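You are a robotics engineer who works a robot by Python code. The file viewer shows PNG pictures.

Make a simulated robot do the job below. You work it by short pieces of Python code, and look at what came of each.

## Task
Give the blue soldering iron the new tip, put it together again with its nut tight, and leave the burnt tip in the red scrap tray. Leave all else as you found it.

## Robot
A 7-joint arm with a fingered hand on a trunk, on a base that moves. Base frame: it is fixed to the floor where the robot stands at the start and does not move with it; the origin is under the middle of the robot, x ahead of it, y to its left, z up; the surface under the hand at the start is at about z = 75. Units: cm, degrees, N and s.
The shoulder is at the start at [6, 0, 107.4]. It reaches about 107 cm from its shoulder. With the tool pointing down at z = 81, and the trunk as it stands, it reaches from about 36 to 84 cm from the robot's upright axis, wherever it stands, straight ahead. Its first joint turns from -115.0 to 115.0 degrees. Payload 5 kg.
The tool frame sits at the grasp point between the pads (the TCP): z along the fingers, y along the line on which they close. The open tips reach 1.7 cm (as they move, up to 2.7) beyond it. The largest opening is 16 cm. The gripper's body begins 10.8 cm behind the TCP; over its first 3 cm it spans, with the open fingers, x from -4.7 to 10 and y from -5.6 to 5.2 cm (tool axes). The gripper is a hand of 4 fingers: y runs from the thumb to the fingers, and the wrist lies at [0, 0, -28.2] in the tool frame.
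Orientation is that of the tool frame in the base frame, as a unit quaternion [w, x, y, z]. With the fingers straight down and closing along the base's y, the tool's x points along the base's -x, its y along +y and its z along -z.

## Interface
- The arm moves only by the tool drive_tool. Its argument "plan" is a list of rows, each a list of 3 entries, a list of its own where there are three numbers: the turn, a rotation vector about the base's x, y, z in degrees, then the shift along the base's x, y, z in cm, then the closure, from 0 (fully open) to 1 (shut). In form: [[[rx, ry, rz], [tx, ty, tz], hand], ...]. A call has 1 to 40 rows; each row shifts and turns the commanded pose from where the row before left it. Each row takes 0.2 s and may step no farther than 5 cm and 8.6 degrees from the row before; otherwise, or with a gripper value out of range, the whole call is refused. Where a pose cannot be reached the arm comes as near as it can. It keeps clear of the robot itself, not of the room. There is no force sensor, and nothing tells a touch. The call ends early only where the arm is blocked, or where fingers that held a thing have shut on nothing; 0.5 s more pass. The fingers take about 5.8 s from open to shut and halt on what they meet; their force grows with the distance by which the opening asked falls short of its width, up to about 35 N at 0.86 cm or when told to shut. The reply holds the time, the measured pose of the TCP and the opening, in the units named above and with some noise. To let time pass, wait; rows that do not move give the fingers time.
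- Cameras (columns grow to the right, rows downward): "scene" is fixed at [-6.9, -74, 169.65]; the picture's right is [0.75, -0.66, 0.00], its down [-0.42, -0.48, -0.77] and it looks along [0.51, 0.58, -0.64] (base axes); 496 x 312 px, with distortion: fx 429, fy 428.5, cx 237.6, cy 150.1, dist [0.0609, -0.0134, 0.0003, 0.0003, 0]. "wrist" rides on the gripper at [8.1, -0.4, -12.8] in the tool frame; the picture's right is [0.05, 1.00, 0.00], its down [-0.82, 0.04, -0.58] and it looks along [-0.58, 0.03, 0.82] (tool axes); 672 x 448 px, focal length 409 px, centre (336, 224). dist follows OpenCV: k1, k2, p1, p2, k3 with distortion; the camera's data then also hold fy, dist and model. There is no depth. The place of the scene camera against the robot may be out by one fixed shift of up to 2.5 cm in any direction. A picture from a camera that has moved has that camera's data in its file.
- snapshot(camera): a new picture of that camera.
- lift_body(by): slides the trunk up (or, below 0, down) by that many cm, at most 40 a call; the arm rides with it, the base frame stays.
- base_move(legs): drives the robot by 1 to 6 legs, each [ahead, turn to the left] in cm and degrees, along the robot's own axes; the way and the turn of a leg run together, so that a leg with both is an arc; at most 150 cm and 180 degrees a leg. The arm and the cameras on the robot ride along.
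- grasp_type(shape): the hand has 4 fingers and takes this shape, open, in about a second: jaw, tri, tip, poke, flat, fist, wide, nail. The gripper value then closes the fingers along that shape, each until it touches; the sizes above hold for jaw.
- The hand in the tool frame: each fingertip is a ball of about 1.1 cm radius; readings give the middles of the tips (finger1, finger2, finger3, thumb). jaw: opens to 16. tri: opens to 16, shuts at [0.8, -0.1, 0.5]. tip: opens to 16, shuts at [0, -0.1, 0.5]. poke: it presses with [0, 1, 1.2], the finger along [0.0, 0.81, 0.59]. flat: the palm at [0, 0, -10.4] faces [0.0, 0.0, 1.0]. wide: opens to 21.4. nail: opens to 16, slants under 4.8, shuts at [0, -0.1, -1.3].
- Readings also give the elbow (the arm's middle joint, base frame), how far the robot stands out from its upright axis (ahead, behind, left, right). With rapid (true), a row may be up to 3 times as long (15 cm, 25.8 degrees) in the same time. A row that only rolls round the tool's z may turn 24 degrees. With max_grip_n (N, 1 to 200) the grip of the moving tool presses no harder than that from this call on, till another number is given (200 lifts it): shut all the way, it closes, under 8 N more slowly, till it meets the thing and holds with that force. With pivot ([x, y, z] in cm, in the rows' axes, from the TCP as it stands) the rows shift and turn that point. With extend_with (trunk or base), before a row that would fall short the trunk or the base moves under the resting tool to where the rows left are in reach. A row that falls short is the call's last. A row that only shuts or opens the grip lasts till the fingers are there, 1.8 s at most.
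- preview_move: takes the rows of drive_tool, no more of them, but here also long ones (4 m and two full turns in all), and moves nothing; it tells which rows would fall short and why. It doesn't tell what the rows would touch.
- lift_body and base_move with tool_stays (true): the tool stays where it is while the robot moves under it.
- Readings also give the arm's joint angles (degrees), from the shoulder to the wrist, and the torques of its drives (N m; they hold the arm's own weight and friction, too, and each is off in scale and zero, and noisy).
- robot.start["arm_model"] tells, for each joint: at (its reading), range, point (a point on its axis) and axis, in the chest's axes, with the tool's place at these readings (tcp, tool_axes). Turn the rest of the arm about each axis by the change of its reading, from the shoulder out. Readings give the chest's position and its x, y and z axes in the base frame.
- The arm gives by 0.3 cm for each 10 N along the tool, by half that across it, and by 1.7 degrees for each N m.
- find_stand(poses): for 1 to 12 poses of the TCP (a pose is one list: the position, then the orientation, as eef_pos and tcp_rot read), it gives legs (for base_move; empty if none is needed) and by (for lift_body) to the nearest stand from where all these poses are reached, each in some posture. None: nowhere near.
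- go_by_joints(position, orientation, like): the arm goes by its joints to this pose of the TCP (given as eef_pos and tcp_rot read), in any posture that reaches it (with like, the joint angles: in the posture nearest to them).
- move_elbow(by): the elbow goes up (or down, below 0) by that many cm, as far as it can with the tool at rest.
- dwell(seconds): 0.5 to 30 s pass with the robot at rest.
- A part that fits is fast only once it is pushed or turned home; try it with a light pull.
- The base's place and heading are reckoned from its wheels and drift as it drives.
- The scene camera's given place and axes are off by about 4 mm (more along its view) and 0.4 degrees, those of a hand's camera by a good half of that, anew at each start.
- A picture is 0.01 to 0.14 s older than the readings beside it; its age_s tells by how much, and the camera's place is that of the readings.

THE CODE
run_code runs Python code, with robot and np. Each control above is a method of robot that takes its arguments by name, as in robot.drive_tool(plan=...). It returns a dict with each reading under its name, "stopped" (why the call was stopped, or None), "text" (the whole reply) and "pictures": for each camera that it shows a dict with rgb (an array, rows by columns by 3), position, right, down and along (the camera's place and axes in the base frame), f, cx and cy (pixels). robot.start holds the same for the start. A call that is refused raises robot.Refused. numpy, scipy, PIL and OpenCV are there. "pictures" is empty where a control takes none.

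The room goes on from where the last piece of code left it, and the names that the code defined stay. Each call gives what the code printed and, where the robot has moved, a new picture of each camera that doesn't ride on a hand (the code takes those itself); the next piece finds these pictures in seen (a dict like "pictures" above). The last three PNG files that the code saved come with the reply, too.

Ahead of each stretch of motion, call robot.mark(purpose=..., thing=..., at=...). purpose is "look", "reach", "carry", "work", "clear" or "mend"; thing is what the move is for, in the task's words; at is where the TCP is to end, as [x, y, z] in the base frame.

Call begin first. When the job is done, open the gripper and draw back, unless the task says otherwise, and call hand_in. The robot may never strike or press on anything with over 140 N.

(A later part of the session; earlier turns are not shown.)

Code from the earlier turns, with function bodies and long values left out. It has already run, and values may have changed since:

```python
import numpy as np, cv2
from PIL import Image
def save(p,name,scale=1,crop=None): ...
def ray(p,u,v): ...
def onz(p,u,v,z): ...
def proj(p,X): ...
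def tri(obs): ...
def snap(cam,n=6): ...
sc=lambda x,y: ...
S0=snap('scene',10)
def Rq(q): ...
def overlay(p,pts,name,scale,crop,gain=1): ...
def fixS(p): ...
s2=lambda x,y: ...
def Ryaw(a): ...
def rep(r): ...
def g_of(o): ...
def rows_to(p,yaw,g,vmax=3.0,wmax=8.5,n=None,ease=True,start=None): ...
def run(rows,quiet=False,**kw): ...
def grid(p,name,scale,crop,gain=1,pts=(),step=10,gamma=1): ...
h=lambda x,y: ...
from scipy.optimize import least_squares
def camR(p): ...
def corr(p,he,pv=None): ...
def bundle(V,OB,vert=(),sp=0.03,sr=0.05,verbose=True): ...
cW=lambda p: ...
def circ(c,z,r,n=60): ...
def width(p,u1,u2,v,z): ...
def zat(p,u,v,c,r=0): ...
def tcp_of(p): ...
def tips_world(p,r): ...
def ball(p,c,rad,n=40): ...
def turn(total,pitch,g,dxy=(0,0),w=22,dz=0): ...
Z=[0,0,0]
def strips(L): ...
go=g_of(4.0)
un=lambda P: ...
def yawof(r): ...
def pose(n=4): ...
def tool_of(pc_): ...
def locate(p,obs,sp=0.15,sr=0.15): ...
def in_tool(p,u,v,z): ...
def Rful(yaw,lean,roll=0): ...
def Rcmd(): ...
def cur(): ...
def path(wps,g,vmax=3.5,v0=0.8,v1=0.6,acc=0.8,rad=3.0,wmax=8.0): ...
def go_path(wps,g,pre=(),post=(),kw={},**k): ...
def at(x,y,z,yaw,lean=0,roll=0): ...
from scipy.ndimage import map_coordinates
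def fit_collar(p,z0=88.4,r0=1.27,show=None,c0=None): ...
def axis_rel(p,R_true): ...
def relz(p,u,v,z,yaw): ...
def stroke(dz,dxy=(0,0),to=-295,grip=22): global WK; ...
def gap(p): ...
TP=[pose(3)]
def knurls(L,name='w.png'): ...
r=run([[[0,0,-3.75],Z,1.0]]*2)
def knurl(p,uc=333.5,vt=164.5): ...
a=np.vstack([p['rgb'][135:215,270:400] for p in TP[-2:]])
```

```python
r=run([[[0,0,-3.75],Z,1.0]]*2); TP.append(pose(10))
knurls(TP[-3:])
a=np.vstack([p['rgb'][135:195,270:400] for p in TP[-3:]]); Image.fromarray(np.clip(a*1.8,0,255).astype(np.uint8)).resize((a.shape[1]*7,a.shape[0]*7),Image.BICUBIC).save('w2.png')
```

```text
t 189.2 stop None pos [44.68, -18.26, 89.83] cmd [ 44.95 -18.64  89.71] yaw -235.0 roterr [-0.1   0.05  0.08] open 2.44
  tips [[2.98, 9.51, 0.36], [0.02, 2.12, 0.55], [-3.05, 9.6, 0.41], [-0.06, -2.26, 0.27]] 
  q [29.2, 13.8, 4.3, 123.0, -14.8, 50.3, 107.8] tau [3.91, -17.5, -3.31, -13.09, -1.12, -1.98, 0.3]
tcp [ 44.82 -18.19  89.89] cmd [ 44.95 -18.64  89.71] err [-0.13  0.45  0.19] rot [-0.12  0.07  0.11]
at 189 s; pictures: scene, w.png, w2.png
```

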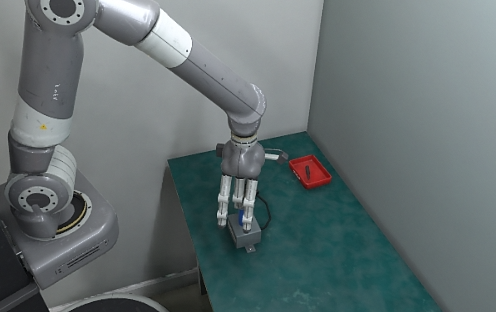

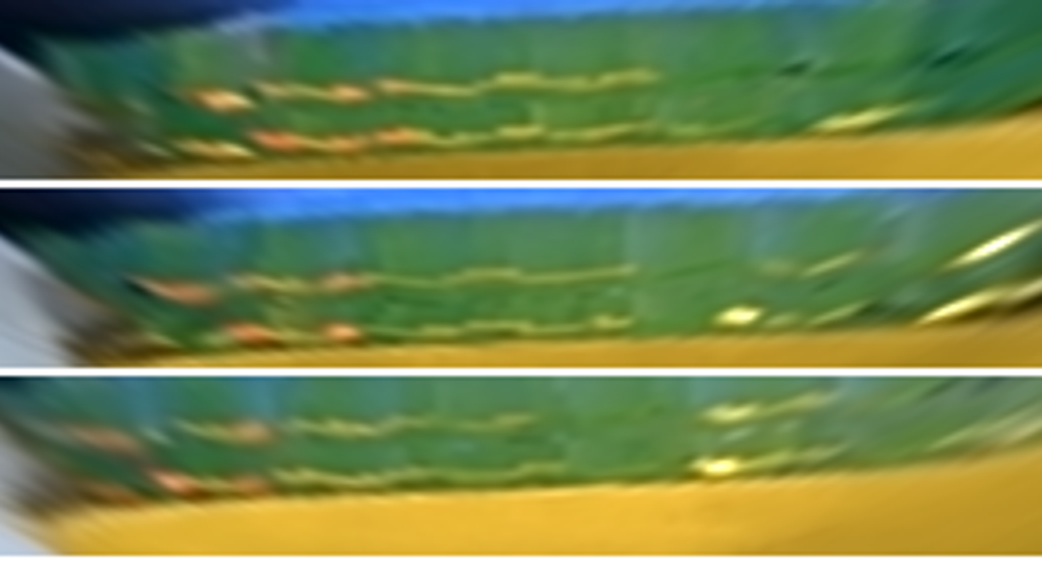

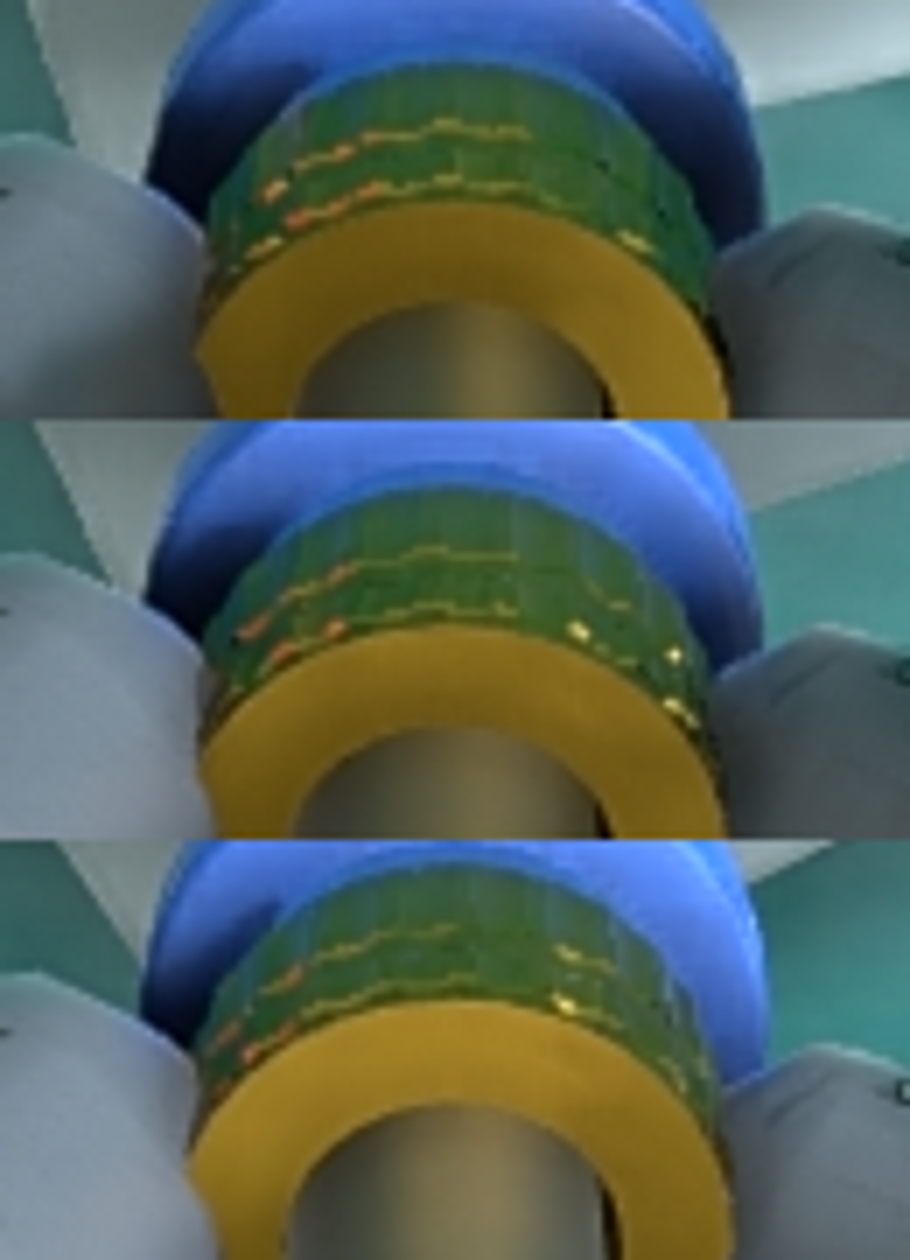

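```python
def nut_center(p,v0):
    img=p['rgb']; F=img[...,0]/(img[...,1]+1)   # brass top is redder than the knurl
    us=np.arange(306,363); cen=None; uc=334.5; vt=v0
    for it in range(3):
        pts=[]
        for u in us:
            vp=vt+33.5*(1-np.sqrt(1-((u-uc)/39.7)**2)); vs=vp+np.linspace(-2.5,2.5,21)
            f=map_coordinates(img[...,0],[vs,np.full(21,u)],order=1); g=np.clip(np.diff(f),0,None)**2
            pts.append((u,((vs[1:]+vs[:-1])/2*g).sum()/(g.sum()+1e-9)))
        pts=np.array(pts)
        s=least_squares(lambda x:x[0]+33.5*(1-np.sqrt(1-((pts[:,0]-x[1])/39.7)**2))-pts[:,1],[vt,uc],loss='soft_l1',f_scale=.3); vt,uc=s.x
    return uc,vt
K=[]
ang=np.arange(-65,65.1,0.25)
for p,v0 in zip(TP,[168,167.5,166.5,165,164,164,164.3,157.7]):
    uc,vt=nut_center(p,v0); k=knurl(p,uc,vt); K.append(k)
    # bottom edge scallops: blueness integrated over the edge rows
    b=(k[0:14,:,2]/(k[0:14,:,1]+1)).mean(0); from scipy.ndimage import gaussian_filter1d as gf
    e=b-gf(b,40); w=np.exp(-(ang/38)**4)
    sp={n:(e*w*np.exp(1j*np.radians(ang)*n)).sum() for n in (18,20,22,24,26,28,30)}
    print(p['cmd']['yaw'],round(uc,1),round(vt,1),{n:round(abs(v),1).item() for n,v in sp.items()},'phase',round(np.degrees(np.angle(sp[24]))/24,1))
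a=np.vstack([np.vstack([k[:40],np.full((1,521,3),255)]) for k in K]); Image.fromarray(np.clip(a*2.6,0,255).astype(np.uint8)).resize((521*2,a.shape[0]*3),Image.BICUBIC).save('w.png')
```

```text
-100.00000000000003 334.8 167.0 {18: 2.5, 20: 4.5, 22: 2.1, 24: 2.7, 26: 3.5, 28: 1.8, 30: 0.7} phase 1.5
-130.00000000000003 335.5 166.6 {18: 3.2, 20: 4.3, 22: 2.7, 24: 2.5, 26: 2.9, 28: 1.4, 30: 0.5} phase -0.5
-160.00000000000003 335.4 165.8 {18: 3.4, 20: 5.5, 22: 4.3, 24: 1.7, 26: 3.2, 28: 2.4, 30: 0.7} phase -1.5
-190.00000000000003 334.9 164.3 {18: 3.1, 20: 5.4, 22: 3.4, 24: 1.1, 26: 3.3, 28: 2.2, 30: 1.4} phase -3.5
-220.00000000000003 334.4 163.2 {18: 2.4, 20: 3.5, 22: 2.2, 24: 1.3, 26: 3.1, 28: 2.4, 30: 0.9} phase 5.7
-220.00000000000003 334.4 163.2 {18: 2.8, 20: 4.0, 22: 2.2, 24: 1.4, 26: 3.0, 28: 2.1, 30: 0.6} phase 5.4
-227.50000000000003 333.9 163.8 {18: 3.0, 20: 5.2, 22: 3.5, 24: 1.1, 26: 3.8, 28: 3.1, 30: 1.2} phase 3.1
-235.00000000000003 334.3 157.3 {18: 1.7, 20: 4.9, 22: 3.5, 24: 1.0, 26: 3.2, 28: 2.0, 30: 0.7} phase -6.2
at 189 s; pictures: w.png
```

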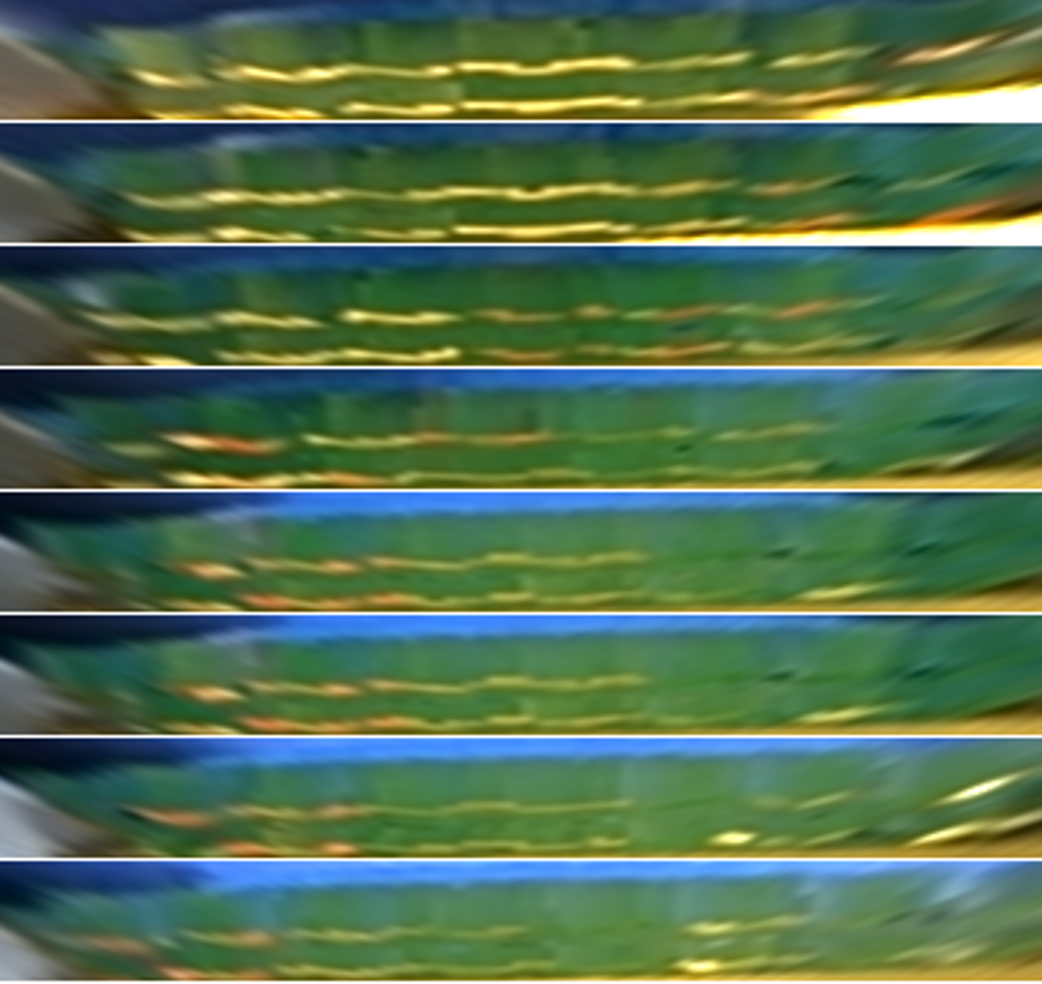

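```python
r=run([[Z,[-0.03,0.03,0],go],[[0,0,5],Z,go],[[0,0,10],Z,go],[[0,0,5],Z,go]])
WK=pose(4); WK=pose(4); grid(WK,'w.png',4,(230,110,440,400),1.3)
```

```text
t 191.9 stop None pos [44.8, -18.49, 89.8] cmd [ 44.92 -18.61  89.71] yaw -215.0 roterr [-0.29 -0.15 -0.28] open 3.86
  tips [[3.11, 12.51, -1.52], [0.02, 3.02, 0.56], [-2.98, 12.17, -1.21], [-0.06, -3.31, 0.48]] 
  q [34.4, 14.1, 9.9, 122.9, -16.9, 50.2, 90.1] tau [0.88, -16.13, 0.07, -9.62, -0.14, -0.34, 0.22]
tcp [ 45.04 -18.51  89.81] cmd [ 44.92 -18.61  89.71] err [0.12 0.1  0.11] rot [-0.22 -0.16 -0.27]
tcp [ 45.04 -18.51  89.81] cmd [ 44.92 -18.61  89.71] err [0.12 0.1  0.11] rot [-0.22 -0.16 -0.27]
at 192 s; pictures: scene, w.png
```

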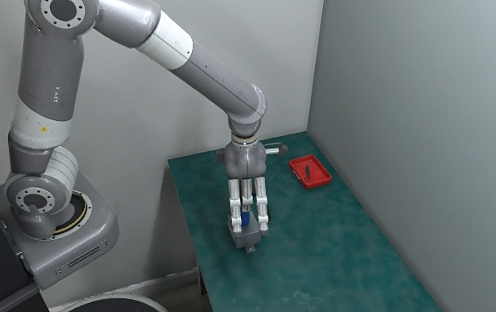

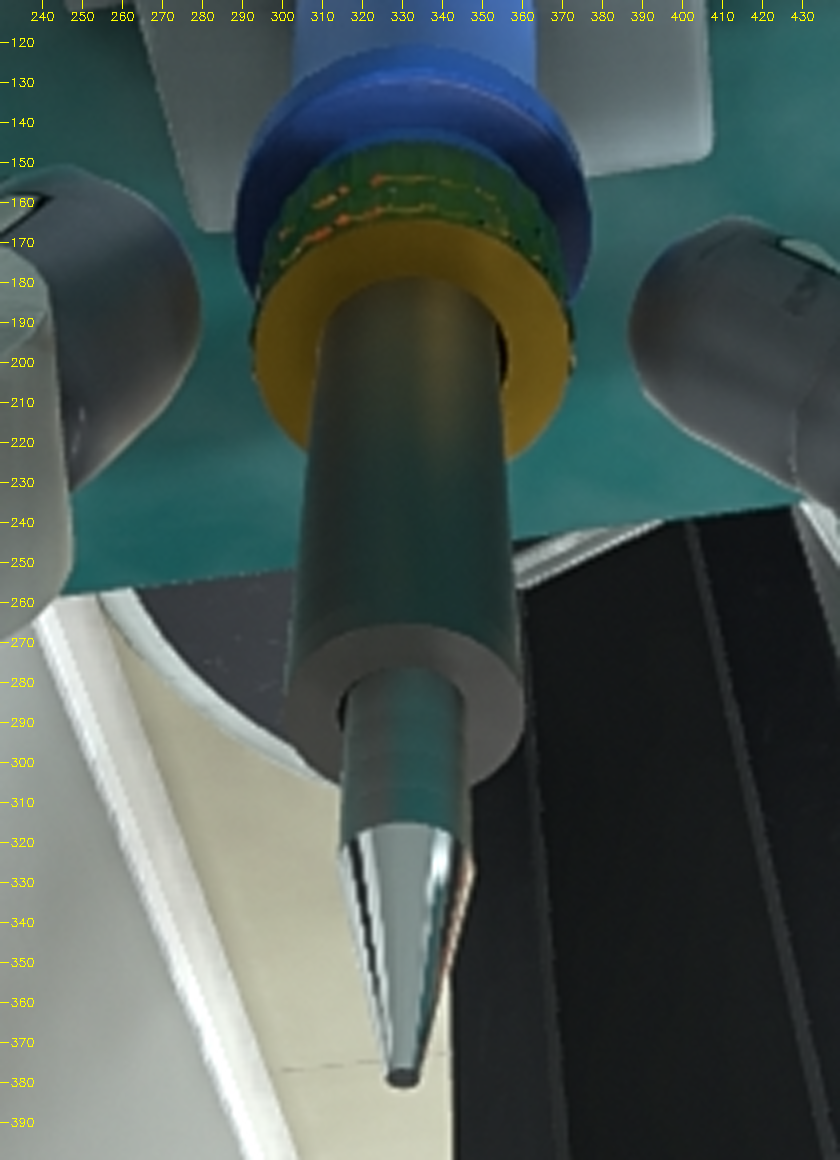

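```python
r=run([[Z,[0.11,-0.08,0],1.0],[Z,Z,1.0],[Z,Z,1.0]],max_grip_n=200)
TQ=[pose(8)]
r=run([[[0,0,-3],Z,1.0]]*2); TQ.append(pose(8))
r=run([[[0,0,-3],Z,1.0]]*2); TQ.append(pose(8))
def kshow(L):
    K=[]
    for p in L:
        col=p['rgb'][155:180,328:340,0].mean(1); v0=155+np.argmax([col[j:j+5].min()-col[max(j-3,0):j].min() for j in range(1,19)])+.5
        uc,vt=nut_center(p,v0); print(round(uc,1),round(vt,1)); K.append(knurl(p,uc,vt))
    a=np.vstack([np.vstack([k,np.full((1,521,3),255)]) for k in K]); Image.fromarray(np.clip(a*2.6,0,255).astype(np.uint8)).resize((521*2,a.shape[0]*4),Image.BICUBIC).save('w.png')
kshow(TQ)
```

```text
t 193.0 stop None pos [44.86, -18.5, 89.83] cmd [ 45.03 -18.69  89.71] yaw -215.0 roterr [-0.29 -0.15 -0.28] open 2.45
  tips [[3.11, 12.51, -1.52], [-0.04, 2.08, 0.55], [-3.07, 12.08, -1.09], [0.02, -2.52, 0.37]] 
  q [34.4, 14.2, 9.9, 122.8, -17.0, 50.2, 90.0] tau [1.32, -15.96, 0.53, -9.94, -0.05, -0.38, 0.2]
tcp [ 44.94 -18.44  89.75] cmd [ 45.03 -18.69  89.71] err [-0.09  0.25  0.04] rot [-0.27 -0.09 -0.24]
t 193.9 stop None pos [44.91, -18.57, 89.73] cmd [ 45.03 -18.69  89.71] yaw -221.0 roterr [-0.32  0.12  0.25] open 2.39
  tips [[3.04, 10.35, 0.05], [0.03, 2.0, 0.48], [-3.01, 10.0, 0.22], [-0.04, -2.23, 0.31]] 
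  q [33.4, 14.2, 8.8, 122.7, -16.8, 50.3, 95.4] tau [2.61, -17.67, -0.5, -10.51, -0.36, -0.26, 0.39]
tcp [ 44.99 -18.53  89.62] cmd [ 45.03 -18.69  89.71] err [-0.04  0.16 -0.09] rot [-0.3   0.02  0.26]
t 194.6 stop None pos [44.92, -18.58, 89.76] cmd [ 45.03 -18.69  89.71] yaw -227.0 roterr [-0.09 -0.21  0.69] open 2.39
  tips [[3.02, 9.57, 0.45], [0.03, 2.0, 0.48], [-3.04, 9.53, 0.37], [-0.04, -2.23, 0.31]] 
  q [32.7, 14.2, 7.9, 122.8, -16.0, 50.1, 100.2] tau [1.89, -18.1, -1.08, -10.8, -0.07, -0.33, 0.6]
tcp [ 45.02 -18.54  89.72] cmd [ 45.03 -18.69  89.71] err [-0.01  0.15  0.01] rot [-0.12 -0.18  0.68]
331.8 167.1
code81:12: RuntimeWarning: invalid value encountered in sqrt
  s=least_squares(lambda x:x[0]+33.5*(1-np.sqrt(1-((pts[:,0]-x[1])/39.7)**2))-pts[:,1],[vt,uc],loss='soft_l1',f_scale=.3); vt,uc=s.x
333.1 168.1
333.3 168.2
at 195 s; pictures: scene, w.png
```

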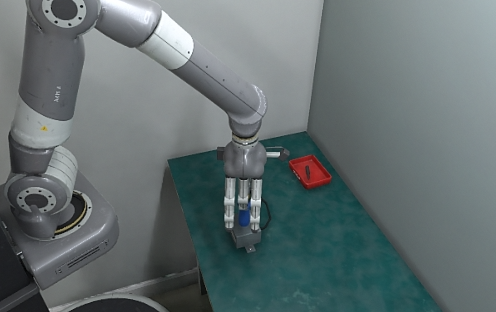

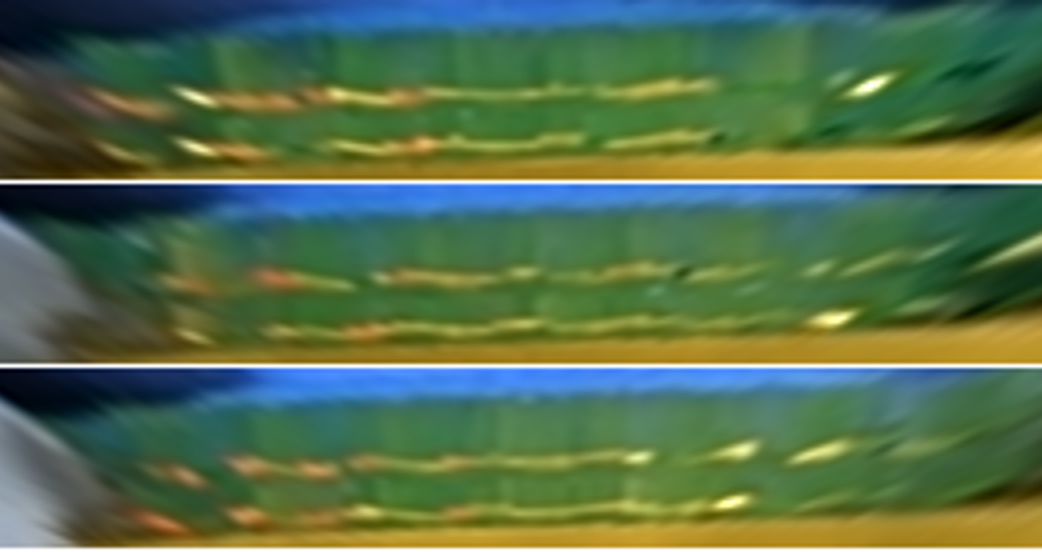

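```python
robot.mark(purpose='clear',thing='blue soldering iron',at=[45.0,-18.7,108])
r=go_path([(45.0,-18.65,108)],0.0,pre=[[Z,Z,g_of(4.5)]],acc=0.5,v0=0.6,v1=0.7)
Wend=pose(6); Wend=pose(6); save(Wend,'w.png',2)
Send=fixS(snap('scene',10))
a=np.hstack([S0['rgb'][125:265,195:345],Send['rgb'][125:265,195:345]]); Image.fromarray(np.clip(a*1.2,0,255).astype(np.uint8)).resize((1500,700),Image.BICUBIC).save('s.png')
print(axis_rel(Wend,1.255))
```

```text
t 198.0 stop None pos [44.93, -18.65, 108.33] cmd [ 45.   -18.65 108.  ] yaw -227.0 roterr [-0.09 -0.21 -0.39] open 15.96
  tips [[3.05, 12.48, -1.56], [0.12, 9.07, 0.69], [-3.03, 12.49, -1.46], [0.01, -9.26, 0.41]] 
  q [31.9, 1.1, 6.3, 108.6, -24.1, 83.1, 87.8] tau [1.09, -12.34, -0.41, -12.77, -0.28, -0.22, 0.18]
tcp [ 44.91 -18.69 108.33] cmd [ 45.   -18.65 108.  ] err [-0.09 -0.04  0.33] rot [-0.09 -0.17 -0.28]
tcp [ 44.91 -18.69 108.33] cmd [ 45.   -18.65 108.  ] err [-0.09 -0.04  0.33] rot [-0.09 -0.17 -0.28]
(array([ -0.59,  -0.09, -15.04]), array([  0.53,  -0.07, -19.43]), array([ 44.66, -18.2 ,  88.4 ]), np.float64(1.4497), 71, np.float64(0.016))
at 198 s; pictures: scene, w.png, s.png
```

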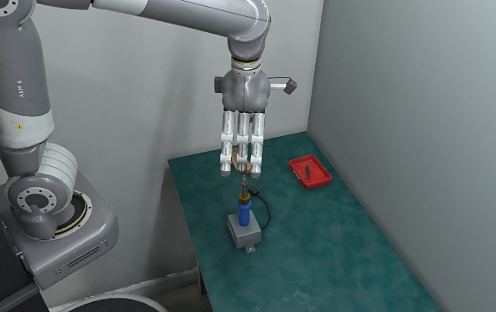

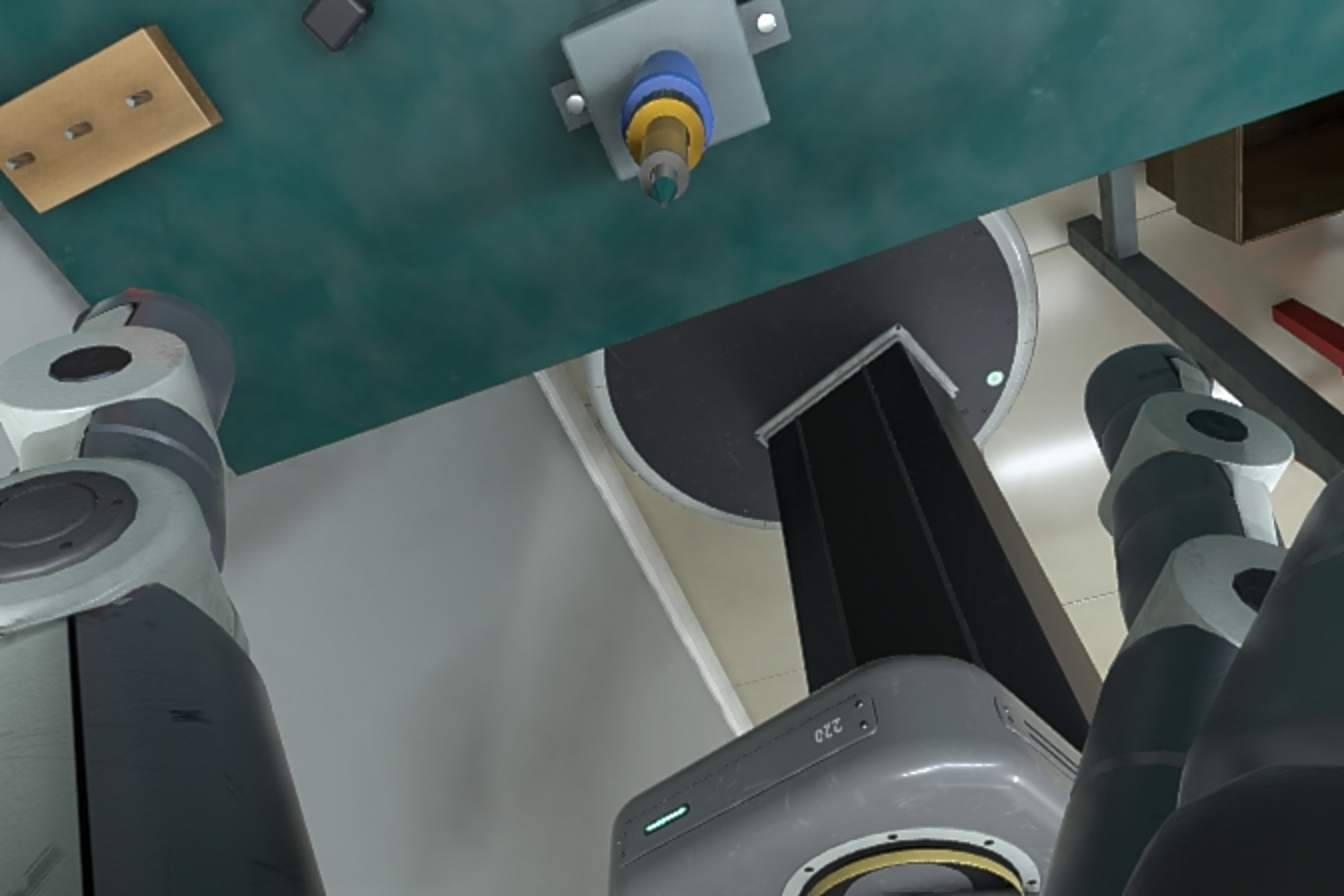

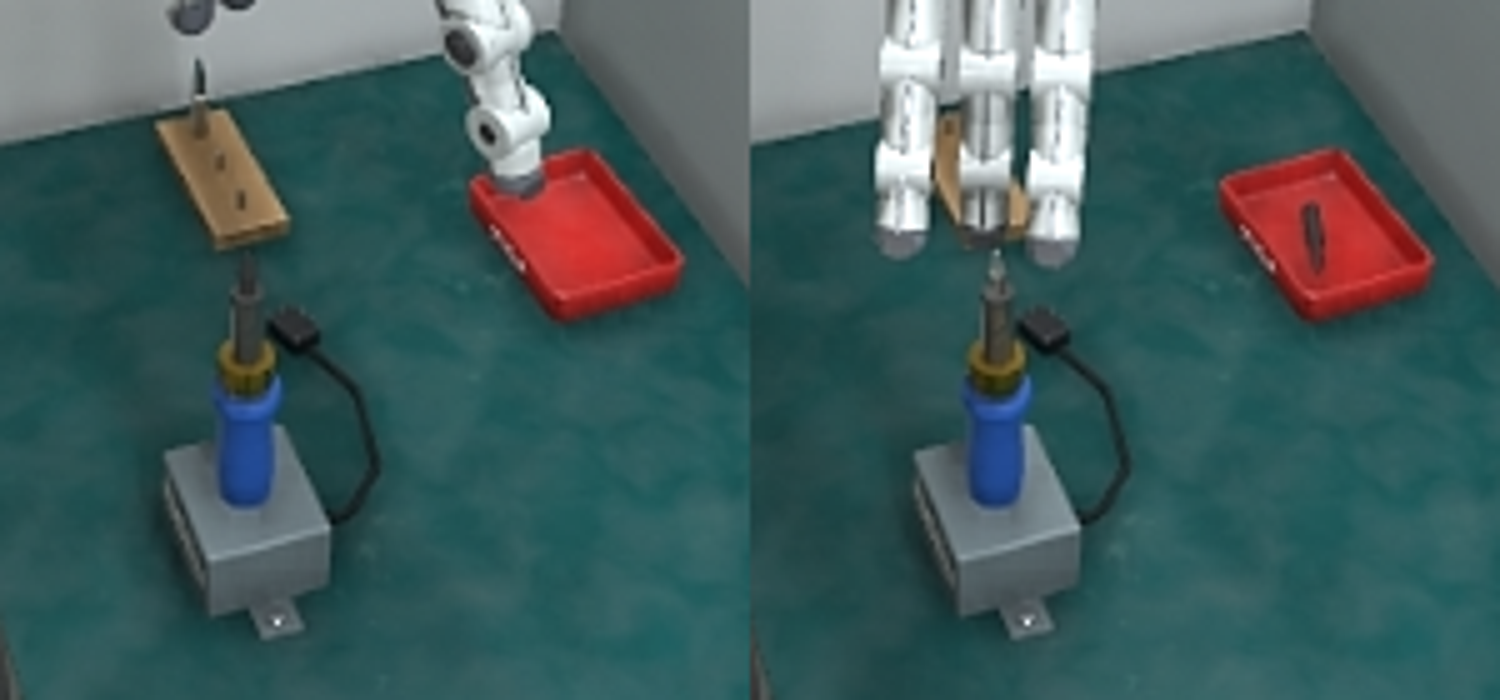

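Request:
hand_in()

```text
Handed in.
```

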